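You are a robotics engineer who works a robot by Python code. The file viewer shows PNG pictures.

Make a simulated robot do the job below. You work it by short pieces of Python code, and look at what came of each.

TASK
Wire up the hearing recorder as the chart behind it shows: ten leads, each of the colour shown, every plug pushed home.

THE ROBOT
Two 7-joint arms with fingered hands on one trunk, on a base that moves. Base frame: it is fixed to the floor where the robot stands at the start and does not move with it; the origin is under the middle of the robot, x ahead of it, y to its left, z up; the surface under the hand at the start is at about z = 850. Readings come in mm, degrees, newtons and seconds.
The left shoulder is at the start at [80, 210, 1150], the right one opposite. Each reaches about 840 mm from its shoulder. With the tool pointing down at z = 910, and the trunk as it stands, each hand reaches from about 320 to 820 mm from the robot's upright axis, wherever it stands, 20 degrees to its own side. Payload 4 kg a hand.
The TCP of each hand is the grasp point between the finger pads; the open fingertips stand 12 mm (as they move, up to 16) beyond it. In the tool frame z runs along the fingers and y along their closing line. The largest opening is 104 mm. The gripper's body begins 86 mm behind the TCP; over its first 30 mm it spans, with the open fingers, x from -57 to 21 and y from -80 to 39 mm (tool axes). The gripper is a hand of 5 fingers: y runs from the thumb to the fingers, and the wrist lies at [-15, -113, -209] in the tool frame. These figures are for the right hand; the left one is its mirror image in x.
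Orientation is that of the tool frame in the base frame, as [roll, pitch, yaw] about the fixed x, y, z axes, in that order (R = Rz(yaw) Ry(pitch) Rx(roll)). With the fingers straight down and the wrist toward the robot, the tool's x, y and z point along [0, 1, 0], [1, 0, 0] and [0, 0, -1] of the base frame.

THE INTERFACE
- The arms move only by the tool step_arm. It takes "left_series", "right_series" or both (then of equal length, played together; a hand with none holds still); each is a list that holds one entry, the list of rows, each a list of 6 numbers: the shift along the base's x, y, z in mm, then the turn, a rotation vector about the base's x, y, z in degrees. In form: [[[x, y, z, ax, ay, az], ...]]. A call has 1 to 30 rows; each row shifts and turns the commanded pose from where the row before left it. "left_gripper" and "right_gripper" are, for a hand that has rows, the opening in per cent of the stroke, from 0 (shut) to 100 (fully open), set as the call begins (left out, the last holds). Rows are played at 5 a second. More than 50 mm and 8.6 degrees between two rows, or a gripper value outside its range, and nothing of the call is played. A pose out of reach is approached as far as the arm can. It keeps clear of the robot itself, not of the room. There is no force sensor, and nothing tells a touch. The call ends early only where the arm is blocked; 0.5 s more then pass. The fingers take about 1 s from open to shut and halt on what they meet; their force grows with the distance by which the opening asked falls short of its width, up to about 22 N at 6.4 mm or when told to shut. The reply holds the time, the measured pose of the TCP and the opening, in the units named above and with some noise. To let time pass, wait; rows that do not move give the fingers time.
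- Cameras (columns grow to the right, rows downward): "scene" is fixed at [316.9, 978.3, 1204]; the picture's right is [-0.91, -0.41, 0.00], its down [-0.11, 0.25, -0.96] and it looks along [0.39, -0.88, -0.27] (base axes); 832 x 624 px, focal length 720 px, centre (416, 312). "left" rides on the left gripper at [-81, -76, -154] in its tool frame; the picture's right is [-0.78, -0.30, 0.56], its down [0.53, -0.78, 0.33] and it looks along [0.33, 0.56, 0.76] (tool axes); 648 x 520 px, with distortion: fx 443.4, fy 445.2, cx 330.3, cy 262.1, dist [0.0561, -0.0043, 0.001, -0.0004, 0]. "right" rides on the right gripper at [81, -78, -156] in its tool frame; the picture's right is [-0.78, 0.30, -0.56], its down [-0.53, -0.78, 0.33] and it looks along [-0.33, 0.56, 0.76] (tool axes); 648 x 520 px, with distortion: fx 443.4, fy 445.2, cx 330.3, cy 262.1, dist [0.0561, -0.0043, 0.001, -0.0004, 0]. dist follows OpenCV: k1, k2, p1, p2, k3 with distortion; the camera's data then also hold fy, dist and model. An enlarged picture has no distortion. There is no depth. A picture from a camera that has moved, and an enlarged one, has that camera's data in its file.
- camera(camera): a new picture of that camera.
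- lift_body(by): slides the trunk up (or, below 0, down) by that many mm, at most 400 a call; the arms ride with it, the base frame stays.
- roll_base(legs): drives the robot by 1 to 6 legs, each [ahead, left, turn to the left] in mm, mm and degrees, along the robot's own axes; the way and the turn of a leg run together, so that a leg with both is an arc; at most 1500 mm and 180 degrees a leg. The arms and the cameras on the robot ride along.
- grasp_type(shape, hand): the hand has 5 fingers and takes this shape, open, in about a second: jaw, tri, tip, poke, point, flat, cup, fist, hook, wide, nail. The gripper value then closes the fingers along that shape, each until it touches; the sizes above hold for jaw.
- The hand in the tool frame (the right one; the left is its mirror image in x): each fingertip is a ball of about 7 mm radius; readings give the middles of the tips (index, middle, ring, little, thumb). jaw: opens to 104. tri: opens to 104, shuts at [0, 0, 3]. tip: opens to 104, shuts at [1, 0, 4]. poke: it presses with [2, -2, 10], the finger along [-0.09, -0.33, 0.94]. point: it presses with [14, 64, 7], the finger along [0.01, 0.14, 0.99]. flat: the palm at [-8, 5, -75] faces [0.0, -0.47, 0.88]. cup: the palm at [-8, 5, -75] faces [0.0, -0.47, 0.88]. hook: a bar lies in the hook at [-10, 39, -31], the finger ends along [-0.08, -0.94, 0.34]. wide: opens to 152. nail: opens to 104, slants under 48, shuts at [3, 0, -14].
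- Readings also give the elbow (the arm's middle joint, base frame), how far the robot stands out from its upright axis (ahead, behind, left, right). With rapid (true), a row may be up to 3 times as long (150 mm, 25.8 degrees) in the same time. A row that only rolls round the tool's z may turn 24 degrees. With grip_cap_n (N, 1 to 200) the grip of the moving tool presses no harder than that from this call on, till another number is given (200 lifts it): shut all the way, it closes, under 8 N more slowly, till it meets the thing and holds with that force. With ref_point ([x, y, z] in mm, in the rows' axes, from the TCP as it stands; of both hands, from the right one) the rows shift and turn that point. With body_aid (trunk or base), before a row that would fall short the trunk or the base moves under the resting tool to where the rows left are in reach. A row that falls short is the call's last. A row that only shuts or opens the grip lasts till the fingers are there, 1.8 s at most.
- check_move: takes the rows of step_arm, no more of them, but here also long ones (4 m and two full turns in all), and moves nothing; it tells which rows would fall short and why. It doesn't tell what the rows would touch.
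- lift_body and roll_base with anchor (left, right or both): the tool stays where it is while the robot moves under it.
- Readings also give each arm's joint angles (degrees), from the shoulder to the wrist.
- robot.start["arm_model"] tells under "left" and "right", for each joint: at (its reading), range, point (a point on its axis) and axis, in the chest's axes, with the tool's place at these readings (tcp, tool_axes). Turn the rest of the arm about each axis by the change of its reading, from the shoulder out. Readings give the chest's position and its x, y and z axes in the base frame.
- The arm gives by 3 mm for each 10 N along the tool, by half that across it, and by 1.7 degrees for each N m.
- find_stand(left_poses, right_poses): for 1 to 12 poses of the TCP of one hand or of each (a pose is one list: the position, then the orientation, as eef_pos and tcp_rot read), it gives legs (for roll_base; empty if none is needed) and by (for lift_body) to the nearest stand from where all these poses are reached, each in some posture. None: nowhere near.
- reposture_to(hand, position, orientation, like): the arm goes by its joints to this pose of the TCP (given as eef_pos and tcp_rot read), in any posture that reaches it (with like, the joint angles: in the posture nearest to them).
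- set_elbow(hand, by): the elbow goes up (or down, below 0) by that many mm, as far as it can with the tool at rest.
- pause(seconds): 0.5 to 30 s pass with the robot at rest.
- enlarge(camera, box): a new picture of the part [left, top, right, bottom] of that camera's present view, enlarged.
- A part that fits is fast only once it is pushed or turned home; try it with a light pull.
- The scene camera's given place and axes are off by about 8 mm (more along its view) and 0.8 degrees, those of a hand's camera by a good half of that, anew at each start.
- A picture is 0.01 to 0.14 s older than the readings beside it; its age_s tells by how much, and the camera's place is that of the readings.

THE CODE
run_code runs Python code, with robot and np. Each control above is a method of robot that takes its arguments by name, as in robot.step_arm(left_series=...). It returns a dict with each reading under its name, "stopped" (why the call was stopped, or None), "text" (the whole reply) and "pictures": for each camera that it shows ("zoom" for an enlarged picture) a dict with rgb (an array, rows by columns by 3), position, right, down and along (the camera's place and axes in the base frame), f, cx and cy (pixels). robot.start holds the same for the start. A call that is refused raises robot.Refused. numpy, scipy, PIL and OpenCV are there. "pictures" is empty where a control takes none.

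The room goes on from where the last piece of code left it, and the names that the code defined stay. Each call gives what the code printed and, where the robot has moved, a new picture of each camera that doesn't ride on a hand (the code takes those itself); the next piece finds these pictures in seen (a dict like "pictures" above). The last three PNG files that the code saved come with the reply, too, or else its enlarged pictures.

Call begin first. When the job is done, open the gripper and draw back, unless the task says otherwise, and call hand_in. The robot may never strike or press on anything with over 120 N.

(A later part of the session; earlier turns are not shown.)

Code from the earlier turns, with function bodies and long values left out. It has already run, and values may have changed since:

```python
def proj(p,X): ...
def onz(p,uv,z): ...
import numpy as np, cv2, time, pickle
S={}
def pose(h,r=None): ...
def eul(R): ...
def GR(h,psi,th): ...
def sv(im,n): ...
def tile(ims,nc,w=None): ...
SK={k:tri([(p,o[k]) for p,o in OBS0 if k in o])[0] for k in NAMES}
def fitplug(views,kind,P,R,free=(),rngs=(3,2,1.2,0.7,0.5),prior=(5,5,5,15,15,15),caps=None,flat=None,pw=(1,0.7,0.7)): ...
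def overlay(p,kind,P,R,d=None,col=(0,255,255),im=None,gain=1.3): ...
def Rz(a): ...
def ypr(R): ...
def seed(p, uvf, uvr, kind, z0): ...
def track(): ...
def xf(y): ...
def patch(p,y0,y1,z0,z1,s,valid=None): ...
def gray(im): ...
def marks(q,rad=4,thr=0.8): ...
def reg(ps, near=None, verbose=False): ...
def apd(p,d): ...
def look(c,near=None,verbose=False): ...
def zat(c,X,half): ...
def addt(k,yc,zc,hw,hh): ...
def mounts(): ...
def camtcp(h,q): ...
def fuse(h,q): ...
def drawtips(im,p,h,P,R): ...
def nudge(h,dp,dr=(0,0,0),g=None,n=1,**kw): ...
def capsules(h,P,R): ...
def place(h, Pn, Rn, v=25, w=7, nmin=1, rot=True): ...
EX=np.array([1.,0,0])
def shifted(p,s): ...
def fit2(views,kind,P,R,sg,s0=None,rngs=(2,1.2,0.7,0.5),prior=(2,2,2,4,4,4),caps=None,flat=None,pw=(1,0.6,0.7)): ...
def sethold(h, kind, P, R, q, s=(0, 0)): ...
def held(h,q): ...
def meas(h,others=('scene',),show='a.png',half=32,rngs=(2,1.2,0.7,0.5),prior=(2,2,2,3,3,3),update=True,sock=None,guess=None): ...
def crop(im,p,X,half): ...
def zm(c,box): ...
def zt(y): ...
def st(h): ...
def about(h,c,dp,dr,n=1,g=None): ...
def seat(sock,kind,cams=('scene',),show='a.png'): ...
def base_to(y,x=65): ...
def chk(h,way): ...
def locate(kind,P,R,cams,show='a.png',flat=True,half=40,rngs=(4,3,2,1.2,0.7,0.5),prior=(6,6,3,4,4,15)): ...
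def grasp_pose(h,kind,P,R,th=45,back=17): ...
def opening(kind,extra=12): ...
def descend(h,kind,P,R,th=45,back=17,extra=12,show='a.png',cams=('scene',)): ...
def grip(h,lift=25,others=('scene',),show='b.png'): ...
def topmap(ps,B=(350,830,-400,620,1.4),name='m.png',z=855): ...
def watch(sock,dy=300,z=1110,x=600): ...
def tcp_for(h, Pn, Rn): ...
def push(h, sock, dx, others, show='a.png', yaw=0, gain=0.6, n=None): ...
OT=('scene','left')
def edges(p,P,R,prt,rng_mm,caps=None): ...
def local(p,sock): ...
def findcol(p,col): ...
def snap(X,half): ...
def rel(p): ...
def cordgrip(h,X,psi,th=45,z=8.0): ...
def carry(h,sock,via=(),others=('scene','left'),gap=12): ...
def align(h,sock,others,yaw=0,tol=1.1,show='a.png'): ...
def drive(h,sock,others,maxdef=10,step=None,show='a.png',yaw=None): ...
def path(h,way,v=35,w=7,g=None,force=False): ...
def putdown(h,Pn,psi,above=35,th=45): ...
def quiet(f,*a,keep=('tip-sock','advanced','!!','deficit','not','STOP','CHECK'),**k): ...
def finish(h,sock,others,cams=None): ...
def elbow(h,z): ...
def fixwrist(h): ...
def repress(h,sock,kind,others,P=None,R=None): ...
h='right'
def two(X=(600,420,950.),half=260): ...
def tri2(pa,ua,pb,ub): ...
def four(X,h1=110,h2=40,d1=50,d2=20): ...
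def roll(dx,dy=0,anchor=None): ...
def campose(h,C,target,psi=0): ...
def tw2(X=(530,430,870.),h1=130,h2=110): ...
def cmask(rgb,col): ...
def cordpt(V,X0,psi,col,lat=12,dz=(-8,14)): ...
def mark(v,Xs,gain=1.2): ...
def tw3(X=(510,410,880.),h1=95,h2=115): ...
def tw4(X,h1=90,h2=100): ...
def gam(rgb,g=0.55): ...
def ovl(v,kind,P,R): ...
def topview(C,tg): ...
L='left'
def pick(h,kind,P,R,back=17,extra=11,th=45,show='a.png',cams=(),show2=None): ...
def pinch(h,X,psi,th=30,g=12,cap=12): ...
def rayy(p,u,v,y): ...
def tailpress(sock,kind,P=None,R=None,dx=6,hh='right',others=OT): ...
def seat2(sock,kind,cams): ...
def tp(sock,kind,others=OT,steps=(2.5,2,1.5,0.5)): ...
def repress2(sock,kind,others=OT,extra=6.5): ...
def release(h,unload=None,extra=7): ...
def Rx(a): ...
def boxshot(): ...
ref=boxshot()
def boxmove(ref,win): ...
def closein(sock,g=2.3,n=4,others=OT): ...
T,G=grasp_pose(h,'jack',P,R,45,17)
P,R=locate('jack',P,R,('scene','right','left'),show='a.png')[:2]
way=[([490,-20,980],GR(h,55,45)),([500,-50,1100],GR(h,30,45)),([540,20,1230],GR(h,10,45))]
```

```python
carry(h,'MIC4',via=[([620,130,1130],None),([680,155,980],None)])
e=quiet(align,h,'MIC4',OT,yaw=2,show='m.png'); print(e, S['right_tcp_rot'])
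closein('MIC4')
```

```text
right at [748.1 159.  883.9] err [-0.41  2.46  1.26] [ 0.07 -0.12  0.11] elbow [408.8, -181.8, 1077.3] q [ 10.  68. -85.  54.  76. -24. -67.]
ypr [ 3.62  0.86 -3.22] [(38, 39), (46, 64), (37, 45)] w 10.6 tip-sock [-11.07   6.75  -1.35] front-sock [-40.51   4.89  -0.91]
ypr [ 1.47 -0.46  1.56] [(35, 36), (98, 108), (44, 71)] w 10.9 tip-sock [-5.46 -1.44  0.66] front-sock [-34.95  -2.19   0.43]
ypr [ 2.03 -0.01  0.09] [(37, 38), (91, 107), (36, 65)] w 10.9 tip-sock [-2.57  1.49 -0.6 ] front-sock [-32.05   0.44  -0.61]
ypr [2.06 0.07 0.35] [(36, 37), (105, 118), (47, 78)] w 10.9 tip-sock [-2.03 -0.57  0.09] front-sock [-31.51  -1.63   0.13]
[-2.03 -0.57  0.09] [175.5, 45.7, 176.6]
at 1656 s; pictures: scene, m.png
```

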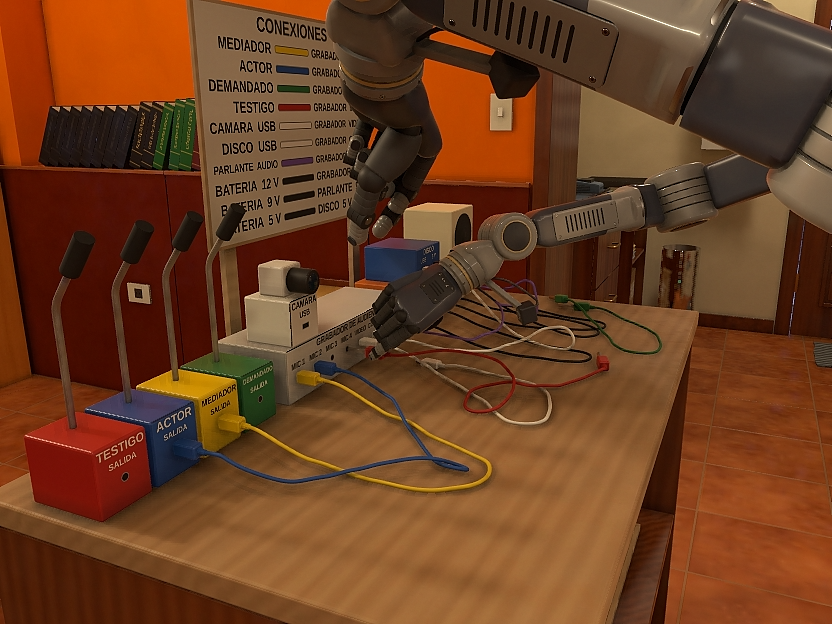

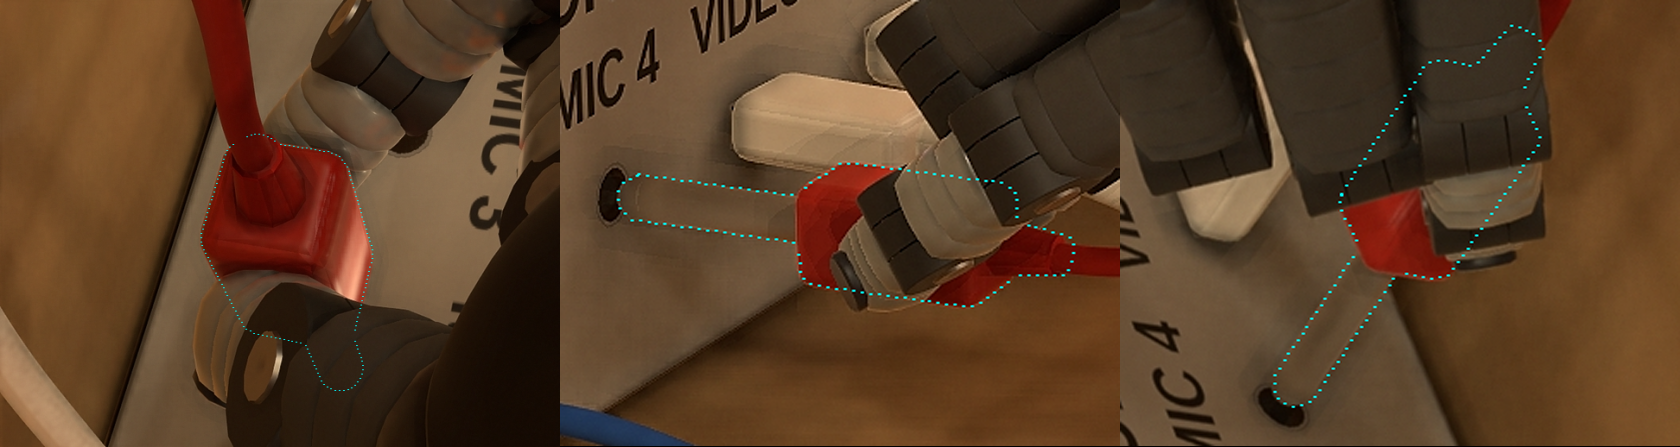

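```python
g=finish(h,'MIC4',OT,cams=OT+('right',)); print(g)
seat('VIDEO','usb',OT+('right',),show='m.png');
```

```text
ypr [ 1.83 -0.42 -0.08] [(43, 44), (76, 92), (53, 54)] w 10.9 tip-sock [5.11 0.06 0.17] front-sock [-24.37  -0.88  -0.04] advanced 7.1 of 7.0, deficit 0.0
ypr [ 1.12 -0.85  0.  ] [(32, 35), (68, 83), (41, 45)] w 11.0 tip-sock [10.1   0.21  0.11] front-sock [-19.39  -0.36  -0.33] advanced 5.0 of 7.0, deficit 2.0
ypr [ 0.78 -0.77  0.05] [(32, 32), (62, 74), (37, 42)] w 11.0 tip-sock [16.15  0.14  0.18] front-sock [-13.34  -0.26  -0.21] advanced 6.0 of 7.0, deficit 3.0
ypr [-0.18 -0.21  3.34] [(33, 37), (51, 57), (31, 34)] w 11.6 tip-sock [18.63  0.16  0.24] front-sock [-10.87   0.25   0.13] advanced 2.5 of 7.0, deficit 7.5
ypr [ 1.19 -0.13  3.27] [(32, 32), (38, 47), (15, 18)] w 11.9 tip-sock [23.66  0.52  0.42] front-sock [-5.83 -0.1   0.35] advanced 5.0 of 3.0, deficit 5.5
ypr [ 1.39 -0.56  1.76] [(34, 34), (44, 54), (7, 10)] w 11.9 tip-sock [28.98  0.63  0.43] front-sock [-0.51 -0.09  0.14] advanced 5.3 of 7.0, deficit 7.1
ypr [ 0.71 -0.72  1.47] [(44, 45), (35, 44), (16, 20)] w 11.9 tip-sock [28.93  0.54  0.52] front-sock [-0.57  0.18  0.15] advanced -0.1 of 2.0, deficit 9.2
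MIC4 front-sock [-0.51 -0.2   0.16] [-0.24  0.1   1.14] [(113, 117), (88, 92), (83, 87)] [(8, [-0.49, 0.18]), (5, [-0.14, -0.0]), (3, [-0.07, 0.01])]
[-0.51 -0.2   0.16]
VIDEO front-sock [-0.86 -0.07  0.3 ] [ 0.08 -1.72  2.58] [(88, 95), (52, 80), (79, 81)] [(5, [-0.54, 0.21]), (2, [-0.14, 0.07]), (1, [-0.01, -0.07])]
at 1666 s; pictures: scene, b.png, a.png, m.png
```

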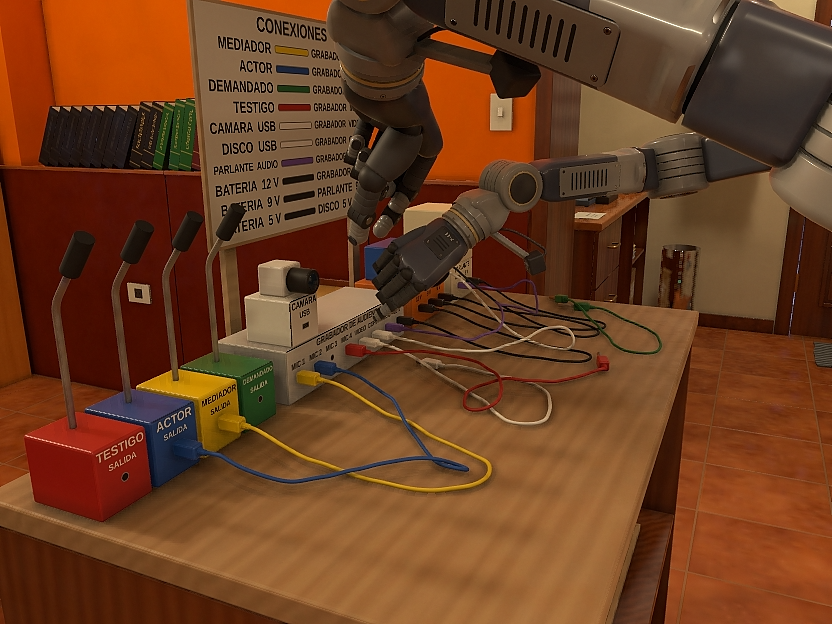

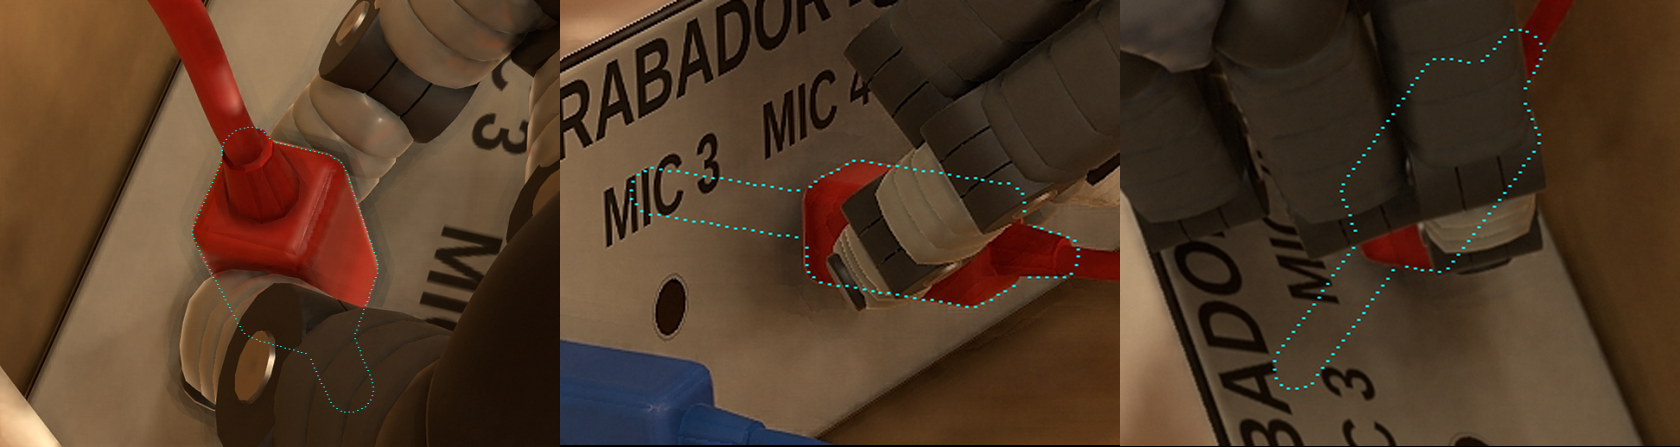

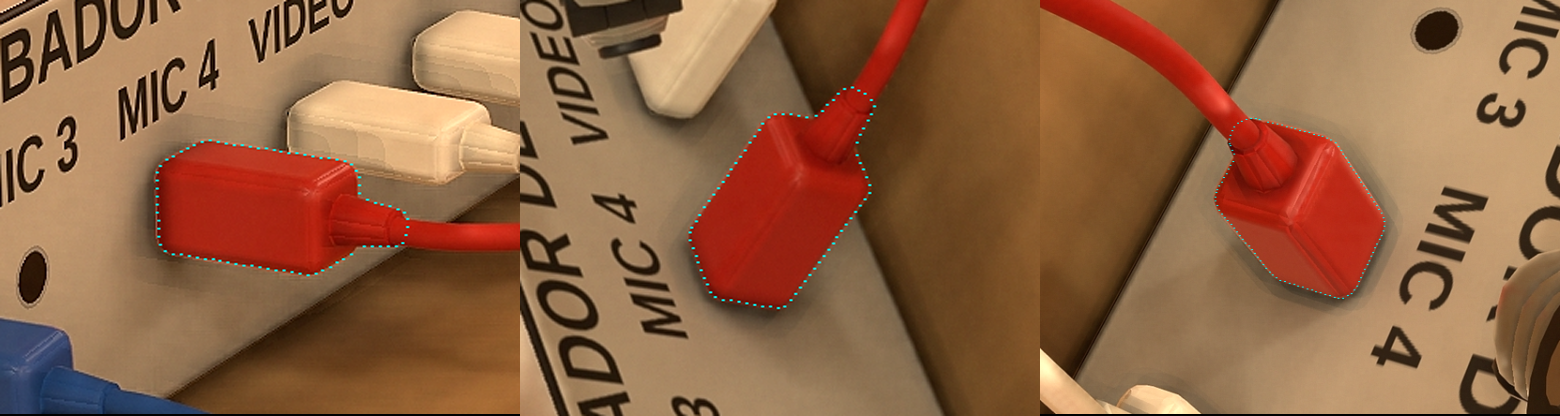

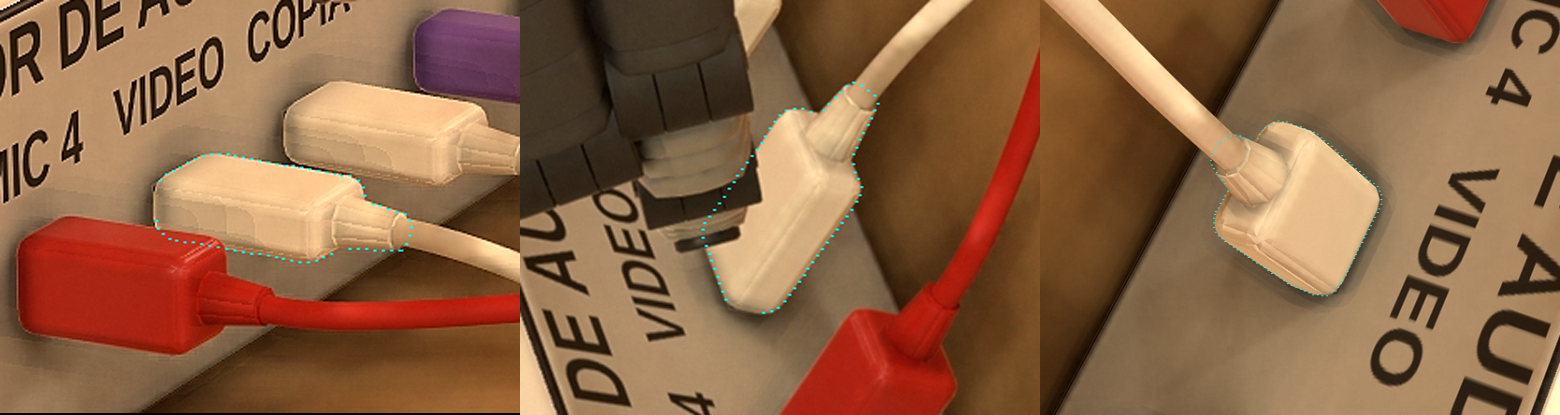

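```python
path(h,[([620,40,1020],GR(h,-20,40)),([470,40,1000],GR(h,-50,35))],g=25)
c=look('right'); sv(gam(c['rgb'],0.8),'a.png')
z=robot.enlarge(camera='scene',box=[420,310,640,475]); sv(gam(z['pictures']['zoom']['rgb'],0.75),'b.png')
topmap([c,look('left')],B=(380,830,-100,330,1.8))
```

```text
right at [ 466.5   38.2 1002.9] err [-3.5 -1.8  2.9] [ 0.08 -0.25 -0.23] elbow [407.7, -230.8, 1120.6] q [  19.   77.  -86.  126.   31. -107.   41.]
at 1669 s; pictures: scene, a.png, b.png, m.png
```

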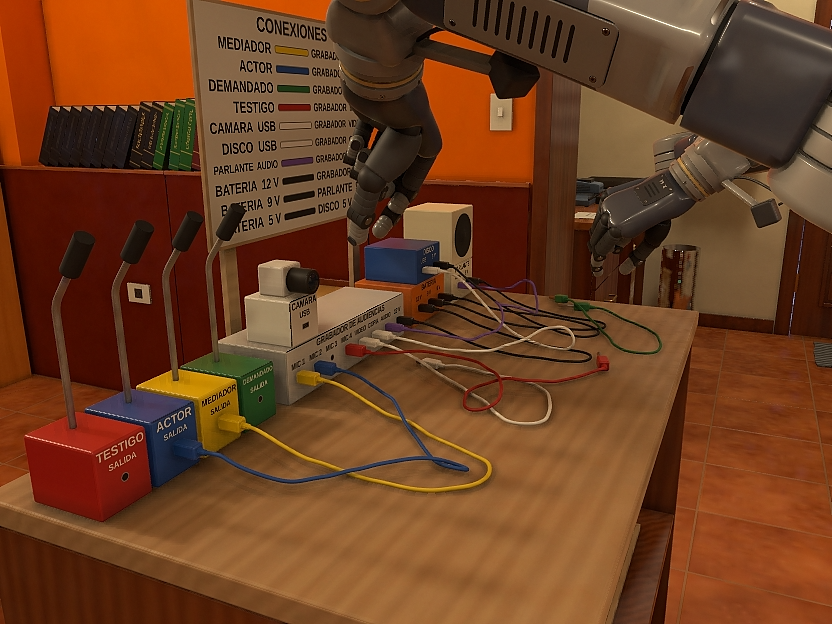

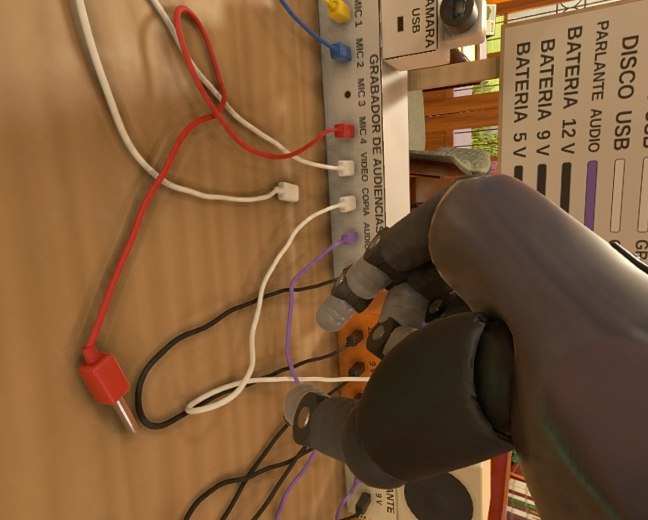

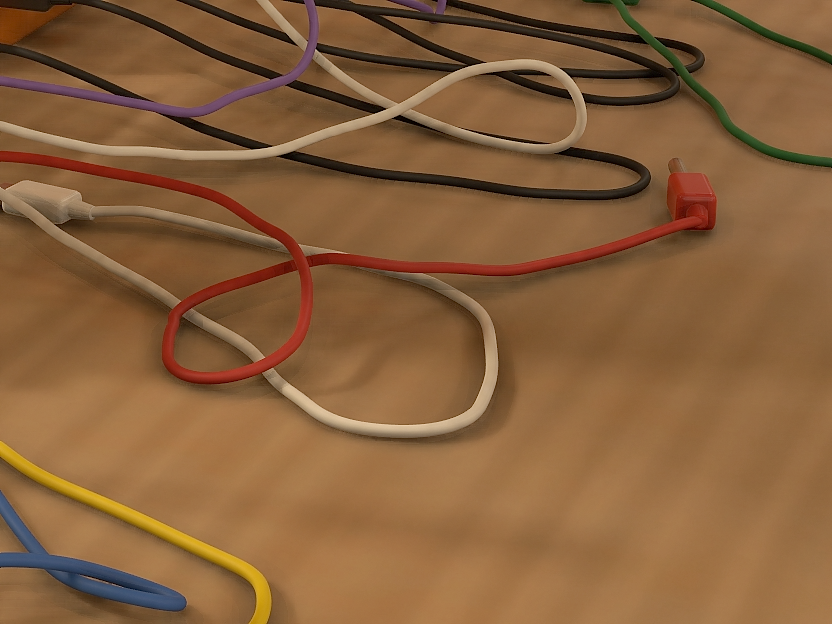

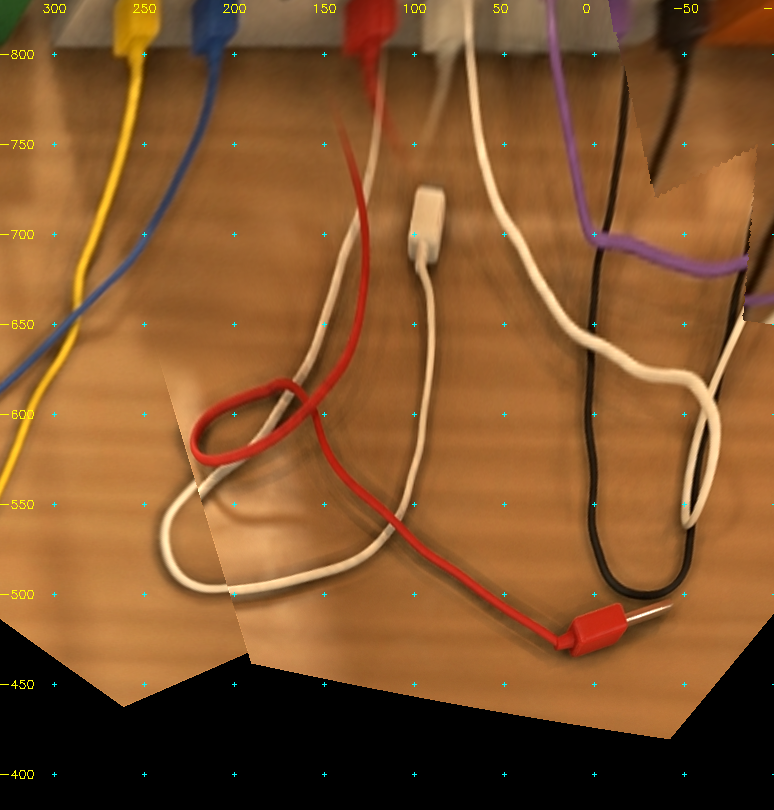

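```python
base_to(170,20)
path(h,[([462,45,965],GR(h,-70,45))],g=25)
P,R=locate('jack',np.array([486,-17,858.]),Rz(-72),('scene','right'),show='a.png',prior=(8,8,2,4,4,20),rngs=(8,6,4,3,2,1.2,0.7,0.5))[:2]
T,G=grasp_pose(h,'jack',P,R,45,17)
print(S['right_elbow'],chk(h,[(T,G)]),pose(L)[0])
```

```text
base [23.1, 170.4, 0.1] None
right at [464.7  45.5 962.5] err [ 2.7  0.5 -2.5] [-0.24  0.06  0.06] elbow [360.8, -161.8, 1116.6] q [  21.   75.  -98.  116.   21. -115.   49.]
plug [482.7  -10.74 859.09] [-71.03  -0.11  -0.78] [(80, 84), (88, 101)] sh [-0.9  -0.59 -1.14  1.17] above table 0.69
[360.8, -161.8, 1116.6] True [ 559.5  533.7 1108.5]
at 1672 s; pictures: scene, a.png
```

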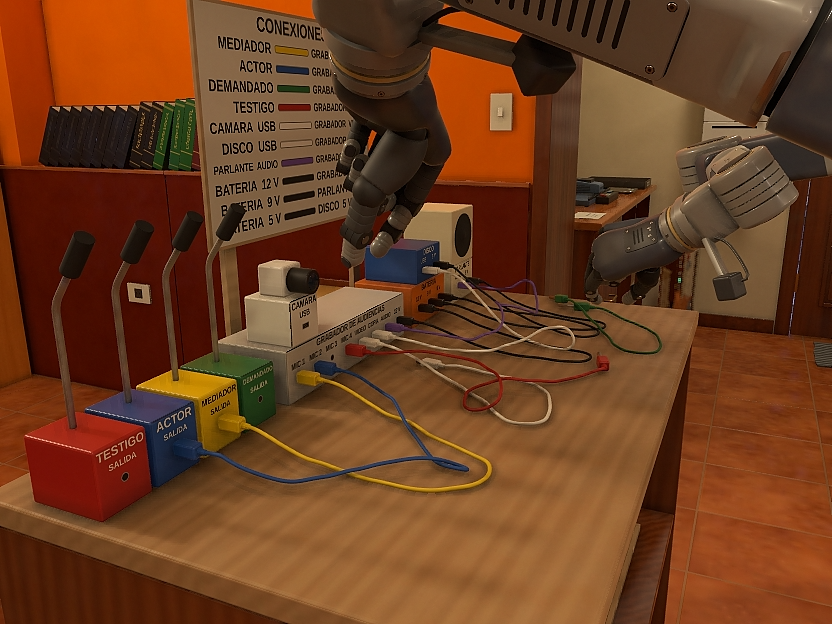

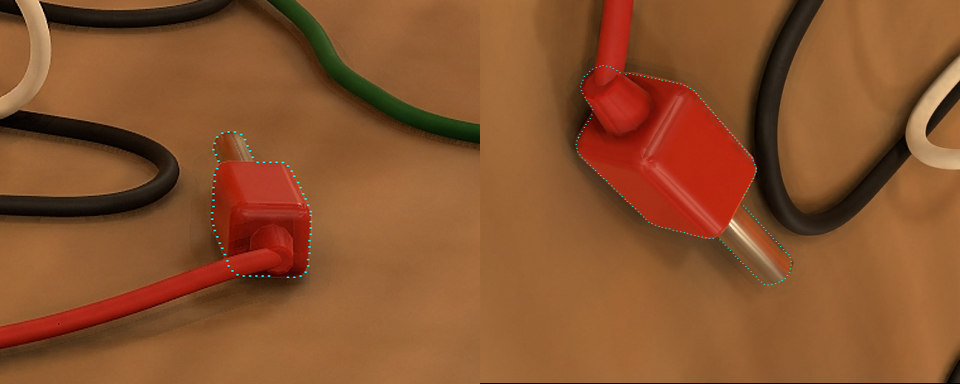

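```python
quiet(pick,h,'jack',P,R,show=None,back=17,extra=9)
way=[([510,40,980],GR(h,-45,45)),([560,130,1080],GR(h,-10,45)),([570,240,1100],GR(h,0,45))]
print(chk(h,way)); path(h,way,v=18,w=5)
z=robot.enlarge(camera='scene',box=[280,180,680,480]); sv(gam(z['pictures']['zoom']['rgb'],0.75),'a.png')
quiet(meas,h,(),show=None,prior=(3,3,3,6,6,6),rngs=(3,2,1.2,0.7,0.5))
```

```text
ypr [-70.32   0.66  -2.93] [(46, 47)] w 7.4
True
right at [ 570.8  240.8 1098.9] err [ 0.8  0.8 -1.1] [-0.14  0.2   0.06] elbow [363.4, -166.6, 1252.4] q [ 22. 102. -87.  95.  70. -44. -19.]
ypr [ 0.45  0.77 -1.94] [(50, 50)] w 7.2
at 1684 s; pictures: scene, a.png
```

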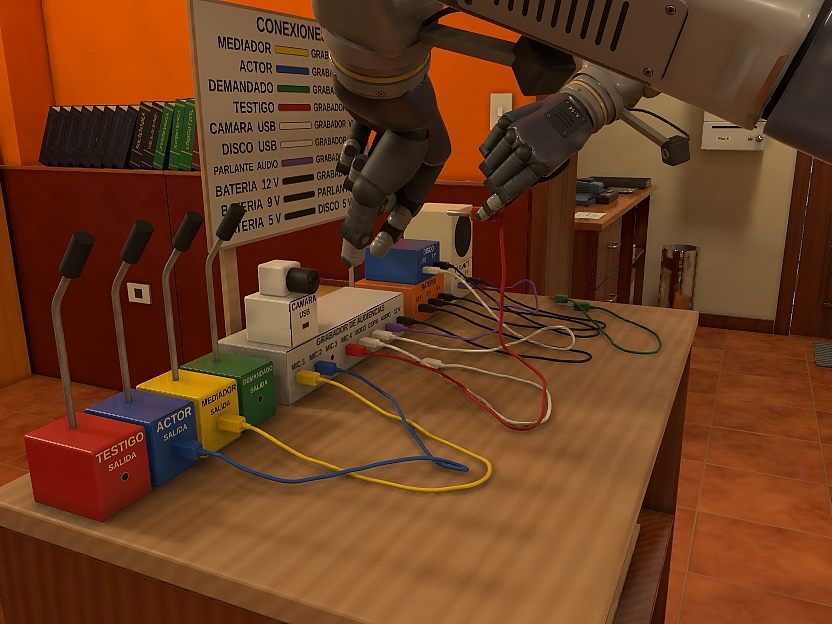

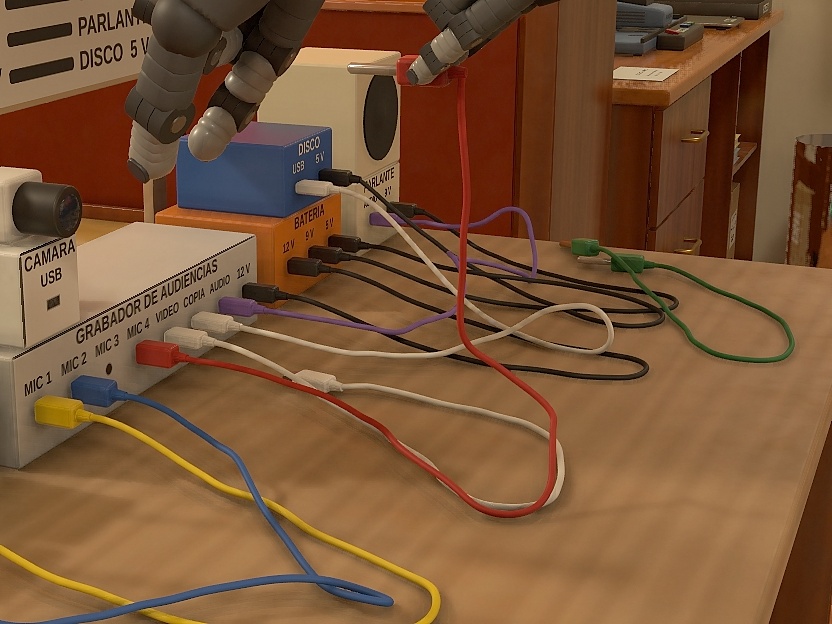

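```python
path(L,[([590,520,1190],GR(L,0,25))])
base_to(410,60)
print(pose(h)[0],pose(L)[0],S['left_elbow'])
quiet(meas,h,(),show=None,prior=(3,3,3,6,6,6),rngs=(3,2,1.2,0.7,0.5))
T,G=tcp_for(h,SK['TES']+EX*8,np.eye(3)); print(chk(h,[([600,540,1000],G),(T-EX*60,G),(T,G)]))
sv(gam(look('left')['rgb'],0.8),'a.png')
```

```text
left at [ 591.7  518.9 1191.2] err [ 1.7 -1.1  1.2] [-0.18  0.1  -0.18] elbow [250.1, 635.6, 1238.0] q [ 55. 101. -61.  51. -61.  96.  90.]
base [54.0, 405.1, -0.1] None
[ 605.6  475.8 1099.4] [ 627.8  756.4 1191.2] [286.0, 874.3, 1238.4]
ypr [ 0.2   0.94 -1.17] [(39, 41)] w 7.2
True
at 1688 s; pictures: scene, a.png
```

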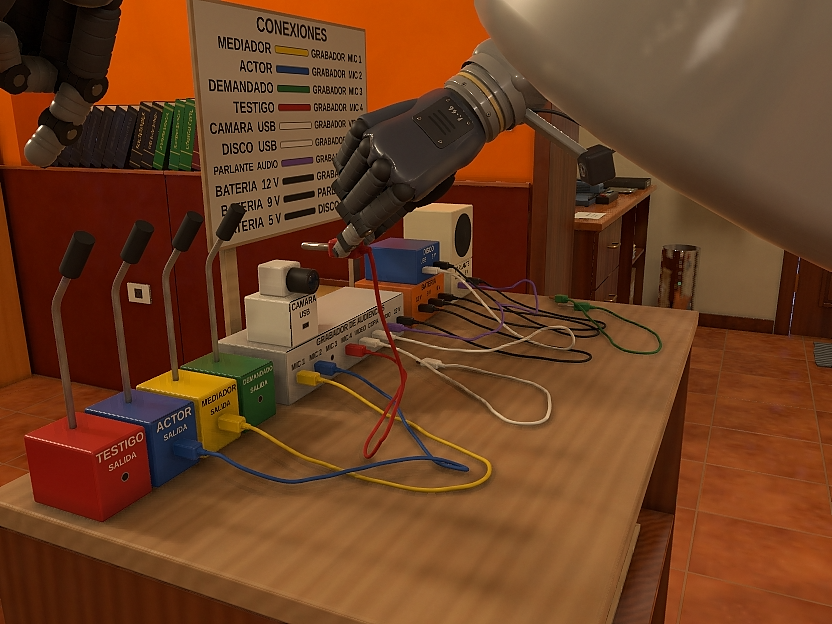

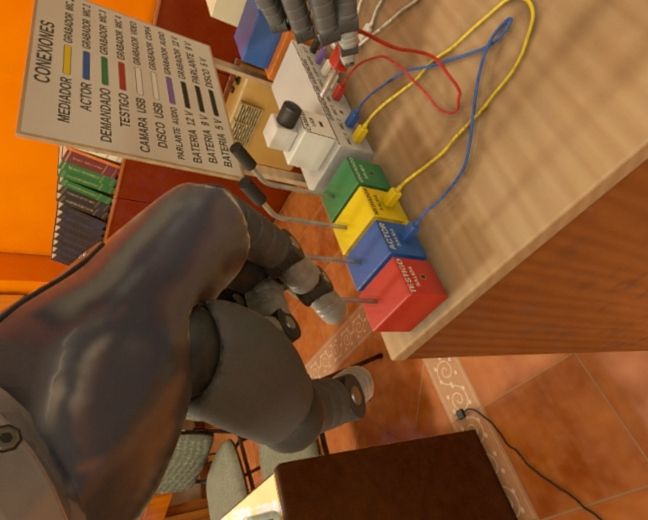

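```python
carry(h,'TES',via=[([550,500,1000],None),([560,540,930],None)])
e=quiet(align,h,'TES',OT,yaw=2,show='m.png'); print(e, S['right_tcp_rot'])
closein('TES')
```

```text
right at [747.6 562.6 882.3] err [ 1.64  0.1  -2.06] [ 0.23  0.17 -0.01] elbow [426.5, 222.7, 1134.2] q [  -8.   78. -105.   38.   92.  -15.  -56.]
ypr [ 0.48  0.12 -0.24] [(39, 41), (74, 76), (51, 78)] w 7.4 tip-sock [-9.87  1.62 -3.71] front-sock [-39.36   1.37  -3.65]
ypr [ 3.6  -0.25 -1.97] [(39, 40), (73, 76), (65, 81)] w 7.3 tip-sock [-2.31  1.36  1.63] front-sock [-31.75  -0.49   1.5 ]
ypr [1.29 0.34 0.63] [(41, 42), (80, 82), (62, 71)] w 7.4 tip-sock [-3.37 -0.27  0.1 ] front-sock [-32.86  -0.94   0.27]
[-3.37 -0.27  0.1 ] [175.5, 45.4, 176.6]
at 1695 s; pictures: scene, m.png
```

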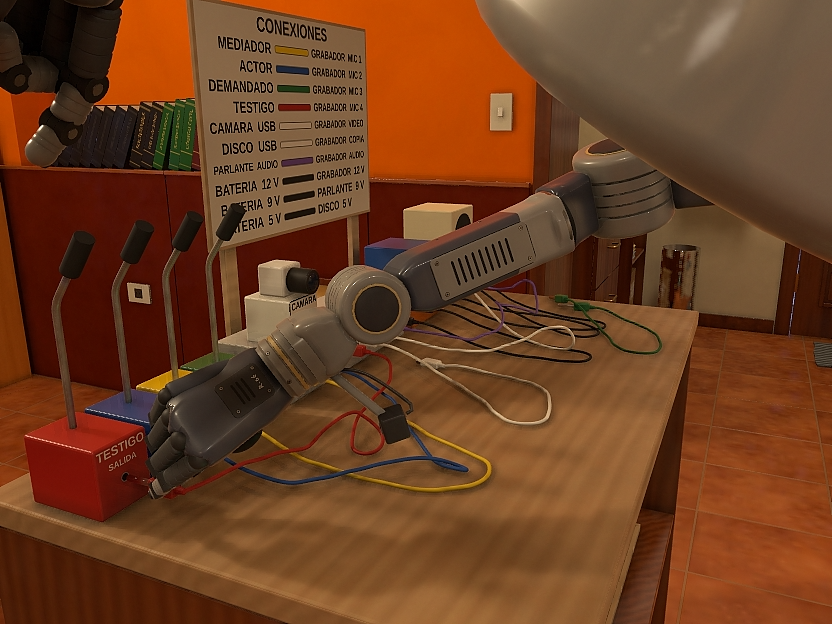

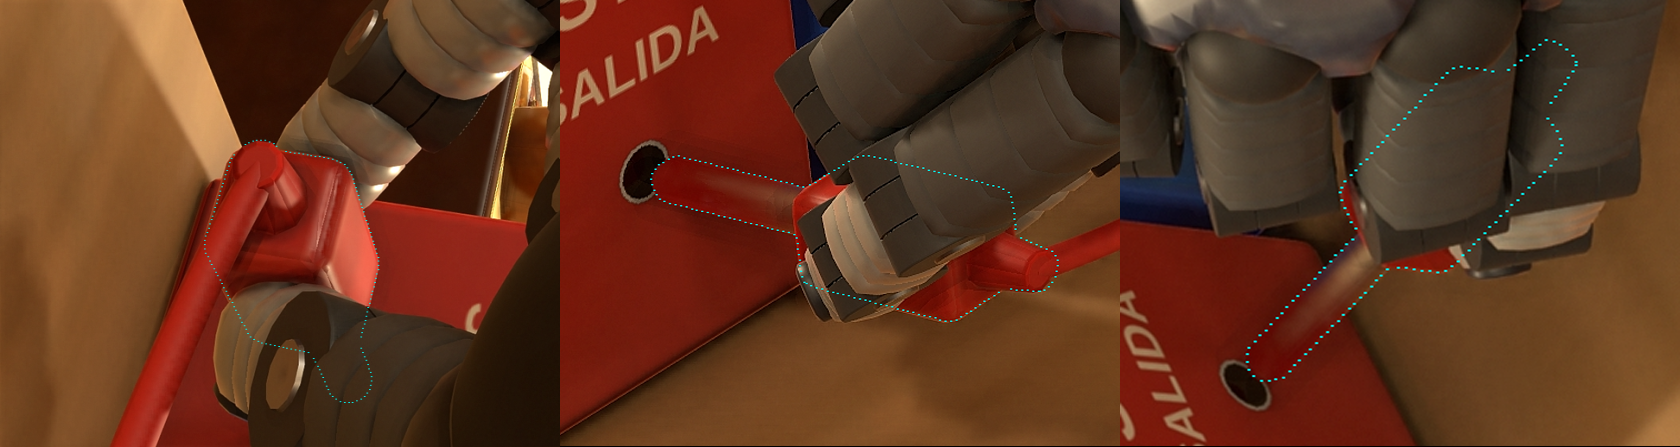

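```python
try: g=finish(h,'TES',OT,cams=OT+('right',)); print(g)
finally: print('box',boxmove(ref,(20,220,260,460)))
```

```text
ypr [0.06 0.1  1.52] [(21, 24), (62, 63), (30, 39)] w 7.4 tip-sock [ 3.98 -2.76 -1.66] front-sock [-25.52  -2.8   -1.61] advanced 7.3 of 7.0, deficit 0.0
ypr [ 1.19  0.45 -0.45] [(26, 31), (49, 50), (31, 35)] w 7.4 tip-sock [ 9.37 -0.46 -0.08] front-sock [-20.13  -1.08   0.15] advanced 5.4 of 7.0, deficit 1.6
ypr [ 0.1  -0.81  2.64] [(32, 33), (32, 35), (17, 21)] w 7.5 tip-sock [15.52 -0.18  0.07] front-sock [-13.97  -0.23  -0.35] advanced 6.2 of 7.0, deficit 2.4
ypr [-0.38  0.38  3.46] [(32, 33), (37, 38), (10, 11)] w 7.6 tip-sock [18.21  0.16  0.33] front-sock [-11.29   0.36   0.52] advanced 2.7 of 7.0, deficit 6.8
ypr [-1.59 -0.7   1.81] [(22, 27), (25, 27), (10, 18)] w 7.8 tip-sock [20.23 -2.68 -0.4 ] front-sock [-9.26 -1.86 -0.76] advanced 2.0 of 3.0, deficit 7.7
ypr [-0.92  0.05  3.27] [(27, 30), (29, 30), (12, 16)] w 8.1 tip-sock [24.97 -1.79 -0.75] front-sock [-4.53 -1.32 -0.72] advanced 4.7 of 3.0, deficit 6.0
ypr [0.46 0.39 1.38] [(26, 27), (28, 28), (10, 16)] w 8.1 tip-sock [30.28 -0.63 -0.26] front-sock [ 0.78 -0.87 -0.06] advanced 5.3 of 6.0, deficit 6.7
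ypr [0.71 0.62 1.58] [(31, 34), (31, 32), (8, 11)] w 8.1 tip-sock [30.32 -0.43 -0.62] front-sock [ 0.82 -0.8  -0.3 ] advanced 0.0 of 2.0, deficit 8.7
TES front-sock [-0.24 -0.26  0.23] [ 0.66  0.75 -2.  ] [(78, 84), (62, 83), (57, 69)] [(3, [-0.3, 0.19]), (3, [-0.09, -0.0]), (1, [-0.0, 0.01])]
[-0.24 -0.26  0.23]
box [0.01 0.02]
at 1705 s; pictures: scene, b.png, a.png
```

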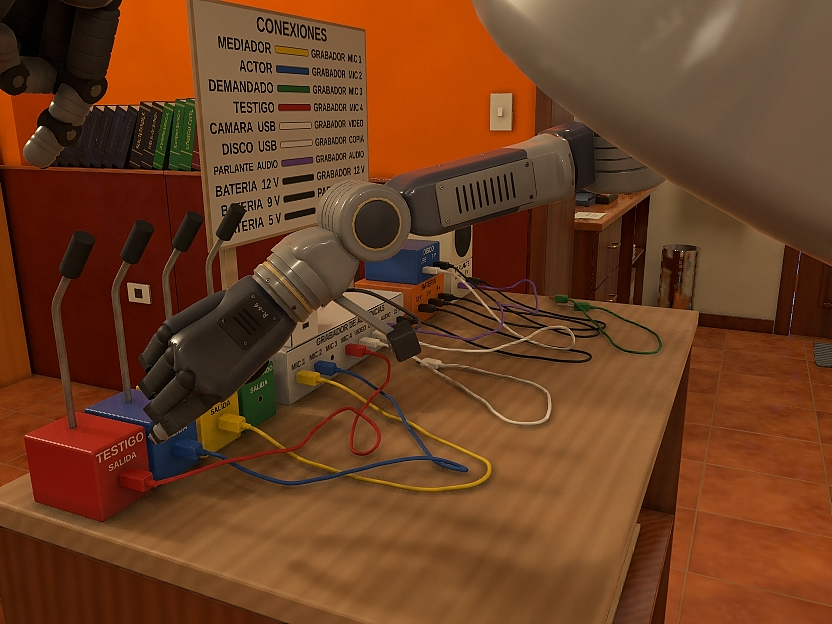

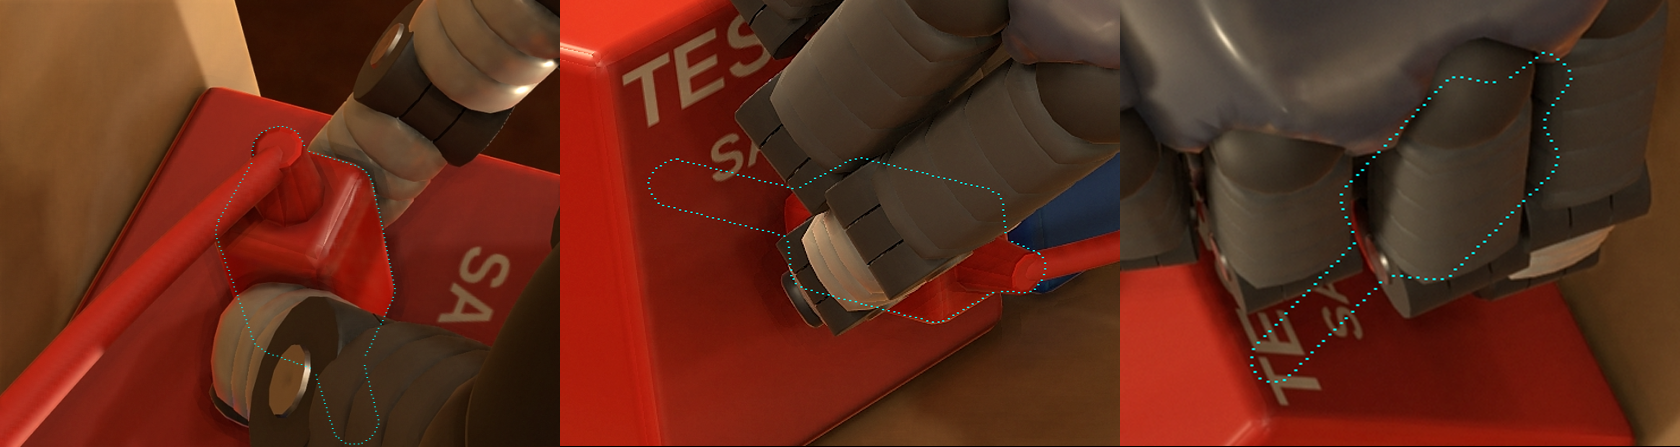

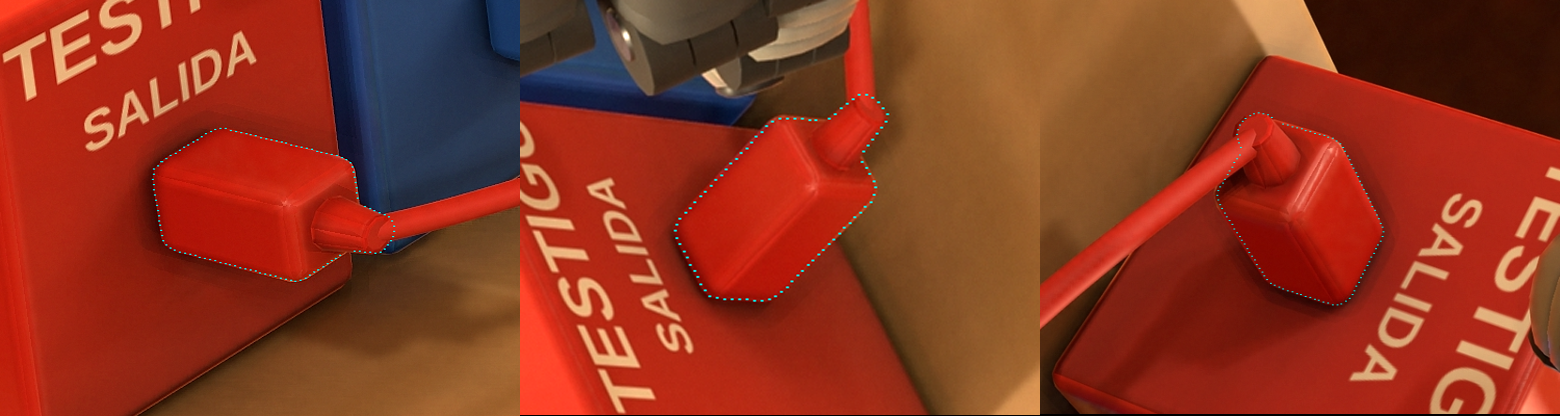

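```python
path(h,[([660,480,1040],GR(h,0,45)),([620,200,1080],GR(h,0,45))])
path(L,[([600,640,1190],GR(L,0,25))])
base_to(280,58)
path(h,[([620,20,1080],GR(h,0,45))])
path(L,[([600,520,1120],GR(L,0,25))])
c=look('left'); sv(gam(c['rgb'],0.8),'a.png')
z=robot.enlarge(camera='scene',box=[200,320,480,530]); sv(gam(z['pictures']['zoom']['rgb'],0.75),'b.png')
V=[zat('left',np.array([720,260,875.]),130),zat('scene',np.array([720,260,875.]),130)]
res=[]
for X,ps in (([740,180,878],130),([720,215,875],110),([710,260,870],100),([690,400,880],70),([720,440,875],70)):
    try:
        r=cordpt(V,np.array(X,float),ps,'red',lat=35,dz=(-22,35)); print(r); res.append(r[0])
    except Exception as e: print('err',e)
sv(tile([mark(v,res) for v in V],2),'m.png')
```

```text
right at [ 621.   199.9 1081.6] err [ 1.  -0.1  1.6] [-0.35 -0.1   0.35] elbow [236.5, -86.0, 1202.7] q [ 66.  93. -82.  97. 112. -45. -81.]
left at [ 599.6  637.7 1192.6] err [-0.4 -2.3  2.6] [-0.27 -0.    0.17] elbow [287.5, 870.6, 1238.0] q [ 55. 101. -61.  74. -61.  84. 110.]
base [58.1, 282.8, -0.2] None
right at [ 621.1   19.7 1080.7] err [ 1.1 -0.3  0.7] [0.21 0.3  0.21] elbow [214.5, -222.6, 1182.5] q [ 72.  89. -79.  93. 117. -52. -92.]
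left at [ 599.9  520.7 1121.3] err [-0.1  0.7  1.3] [ 0.09 -0.2   0.14] elbow [277.4, 755.7, 1197.2] q [ 59.  93. -66.  82. -66.  78. 107.]
err OpenCV(4.12.0) /io/opencv/modules/imgproc/src/imgwarp.cpp:1713: error: (-215:Assertion failed) dst.cols < SHRT_MAX && dst.rows < SHRT_MAX && src.cols < SHRT_MAX && src.rows < SHRT_MAX in function 'remap'

err OpenCV(4.12.0) /io/opencv/modules/imgproc/src/imgwarp.cpp:1713: error: (-215:Assertion failed) dst.cols < SHRT_MAX && dst.rows < SHRT_MAX && src.cols < SHRT_MAX && src.rows < SHRT_MAX in function 'remap'

err OpenCV(4.12.0) /io/opencv/modules/imgproc/src/imgwarp.cpp:1713: error: (-215:Assertion failed) dst.cols < SHRT_MAX && dst.rows < SHRT_MAX && src.cols < SHRT_MAX && src.rows < SHRT_MAX in function 'remap'

err OpenCV(4.12.0) /io/opencv/modules/imgproc/src/imgwarp.cpp:1713: error: (-215:Assertion failed) dst.cols < SHRT_MAX && dst.rows < SHRT_MAX && src.cols < SHRT_MAX && src.rows < SHRT_MAX in function 'remap'

err OpenCV(4.12.0) /io/opencv/modules/imgproc/src/imgwarp.cpp:1713: error: (-215:Assertion failed) dst.cols < SHRT_MAX && dst.rows < SHRT_MAX && src.cols < SHRT_MAX && src.rows < SHRT_MAX in function 'remap'
at 1714 s; pictures: scene, a.png, b.png, m.png
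```

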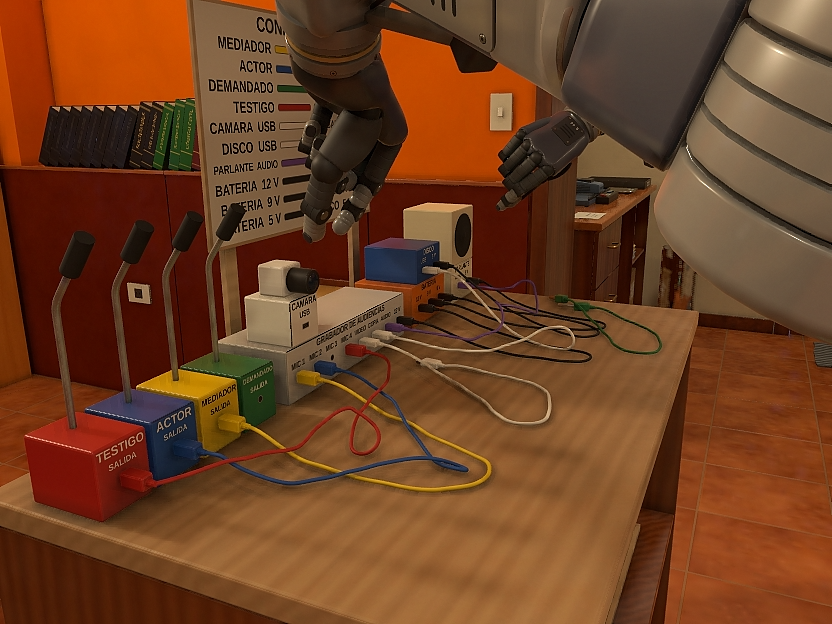

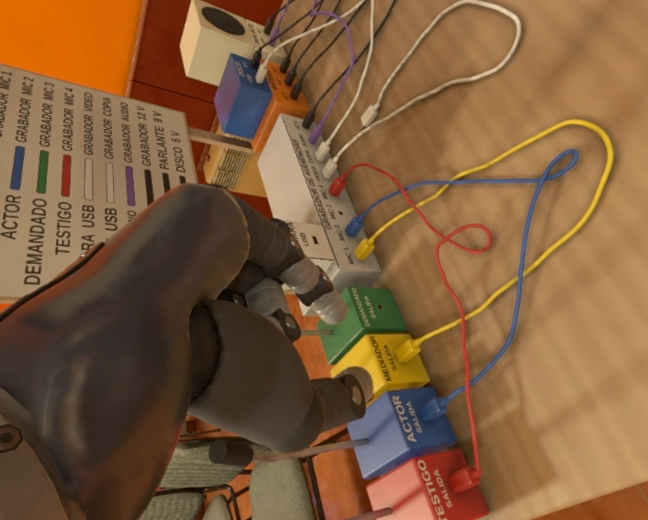

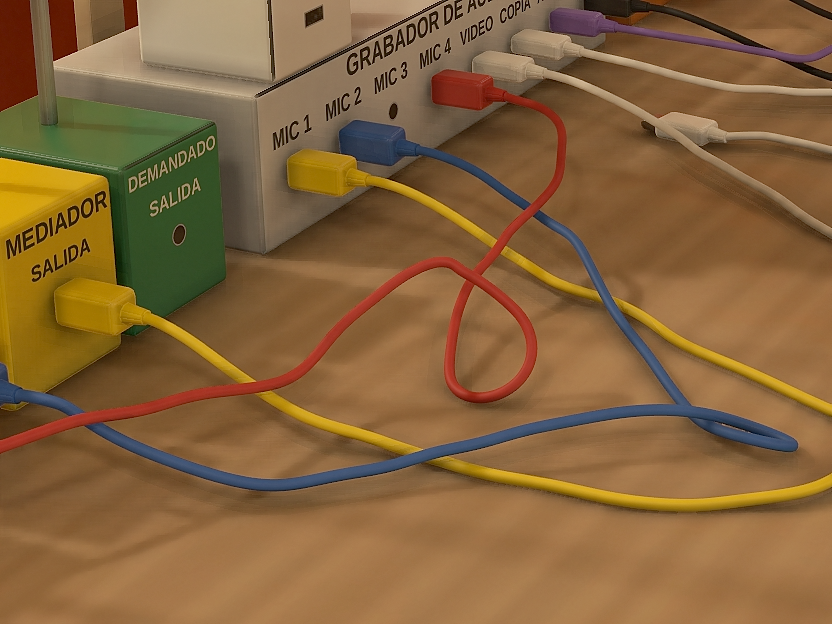

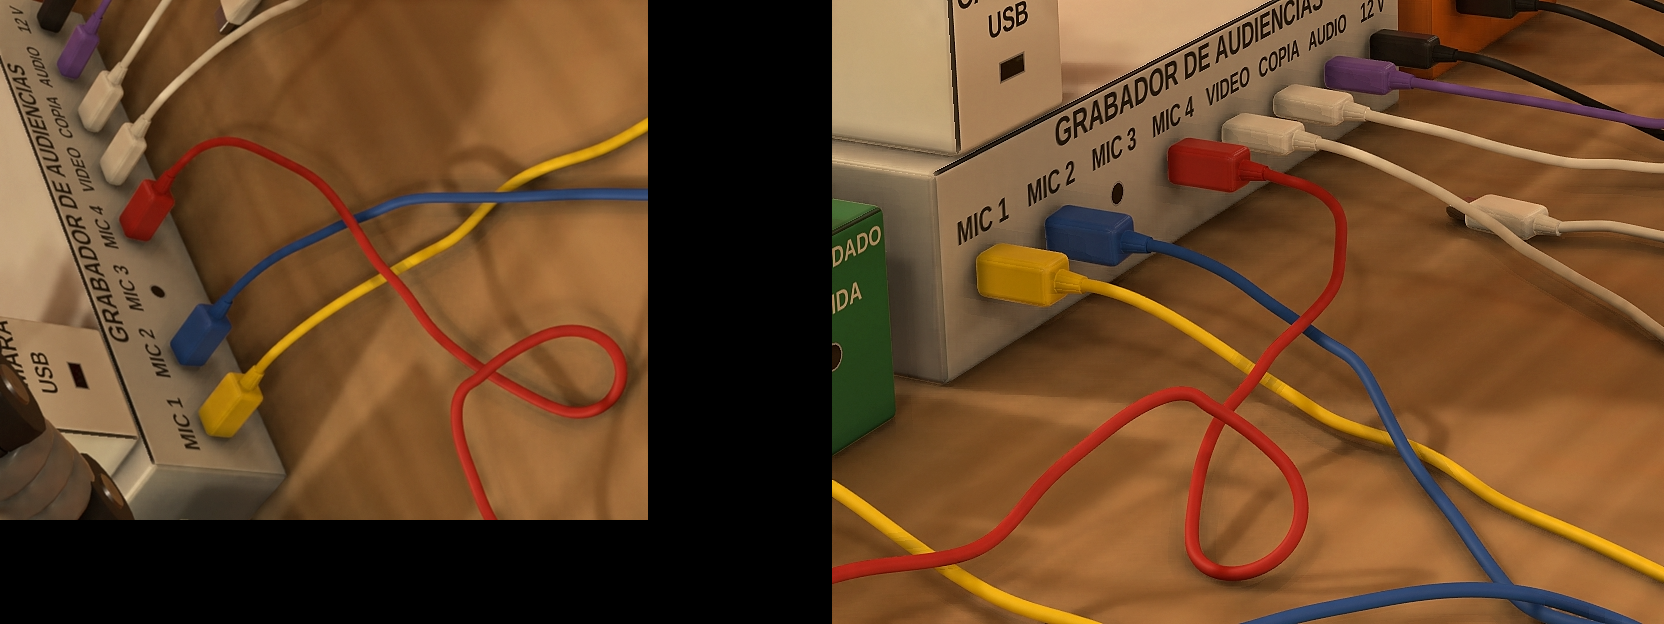

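```python
def onred(v,X):
    u=proj(v,X); u=np.ravel(u); x,y=int(round(u[0])),int(round(u[1]))
    if not(0<=x<v['rgb'].shape[1] and 0<=y<v['rgb'].shape[0]): return False
    r,g,b=v['rgb'][y,x].astype(float); return r>3.2*g and r>70
for uv in [(215,145),(260,148),(320,187),(350,222),(392,280),(440,337),(480,368),(457,410),(470,470),(560,331),(620,370),(580,412)]:
    zs=[z for z in np.arange(853,925,0.5) if onred(V[1],onz(V[0],uv,z))]
    gs=np.split(np.array(zs),np.where(np.diff(zs)>1)[0]+1) if zs else []
    print(uv,[np.round(onz(V[0],uv,g.mean())) for g in gs])
```

```text
(215, 145) [array([739., 171., 882.])]
(260, 148) [array([729., 181., 868.])]
(320, 187) [array([697., 245., 888.])]
(350, 222) [array([701., 258., 876.])]
(392, 280) [array([700., 290., 871.])]
(440, 337) [array([697., 321., 866.])]
(480, 368) [array([684., 348., 873.])]
(457, 410) [array([686., 369., 896.])]
(470, 470) [array([698., 384., 888.])]
(560, 331) [array([650., 362., 875.])]
(620, 370) [array([649., 378., 858.]), array([630., 399., 894.])]
(580, 412) [array([671., 377., 854.]), array([638., 411., 912.])]
at 1714 s; pictures: none, as the robot has not moved
```

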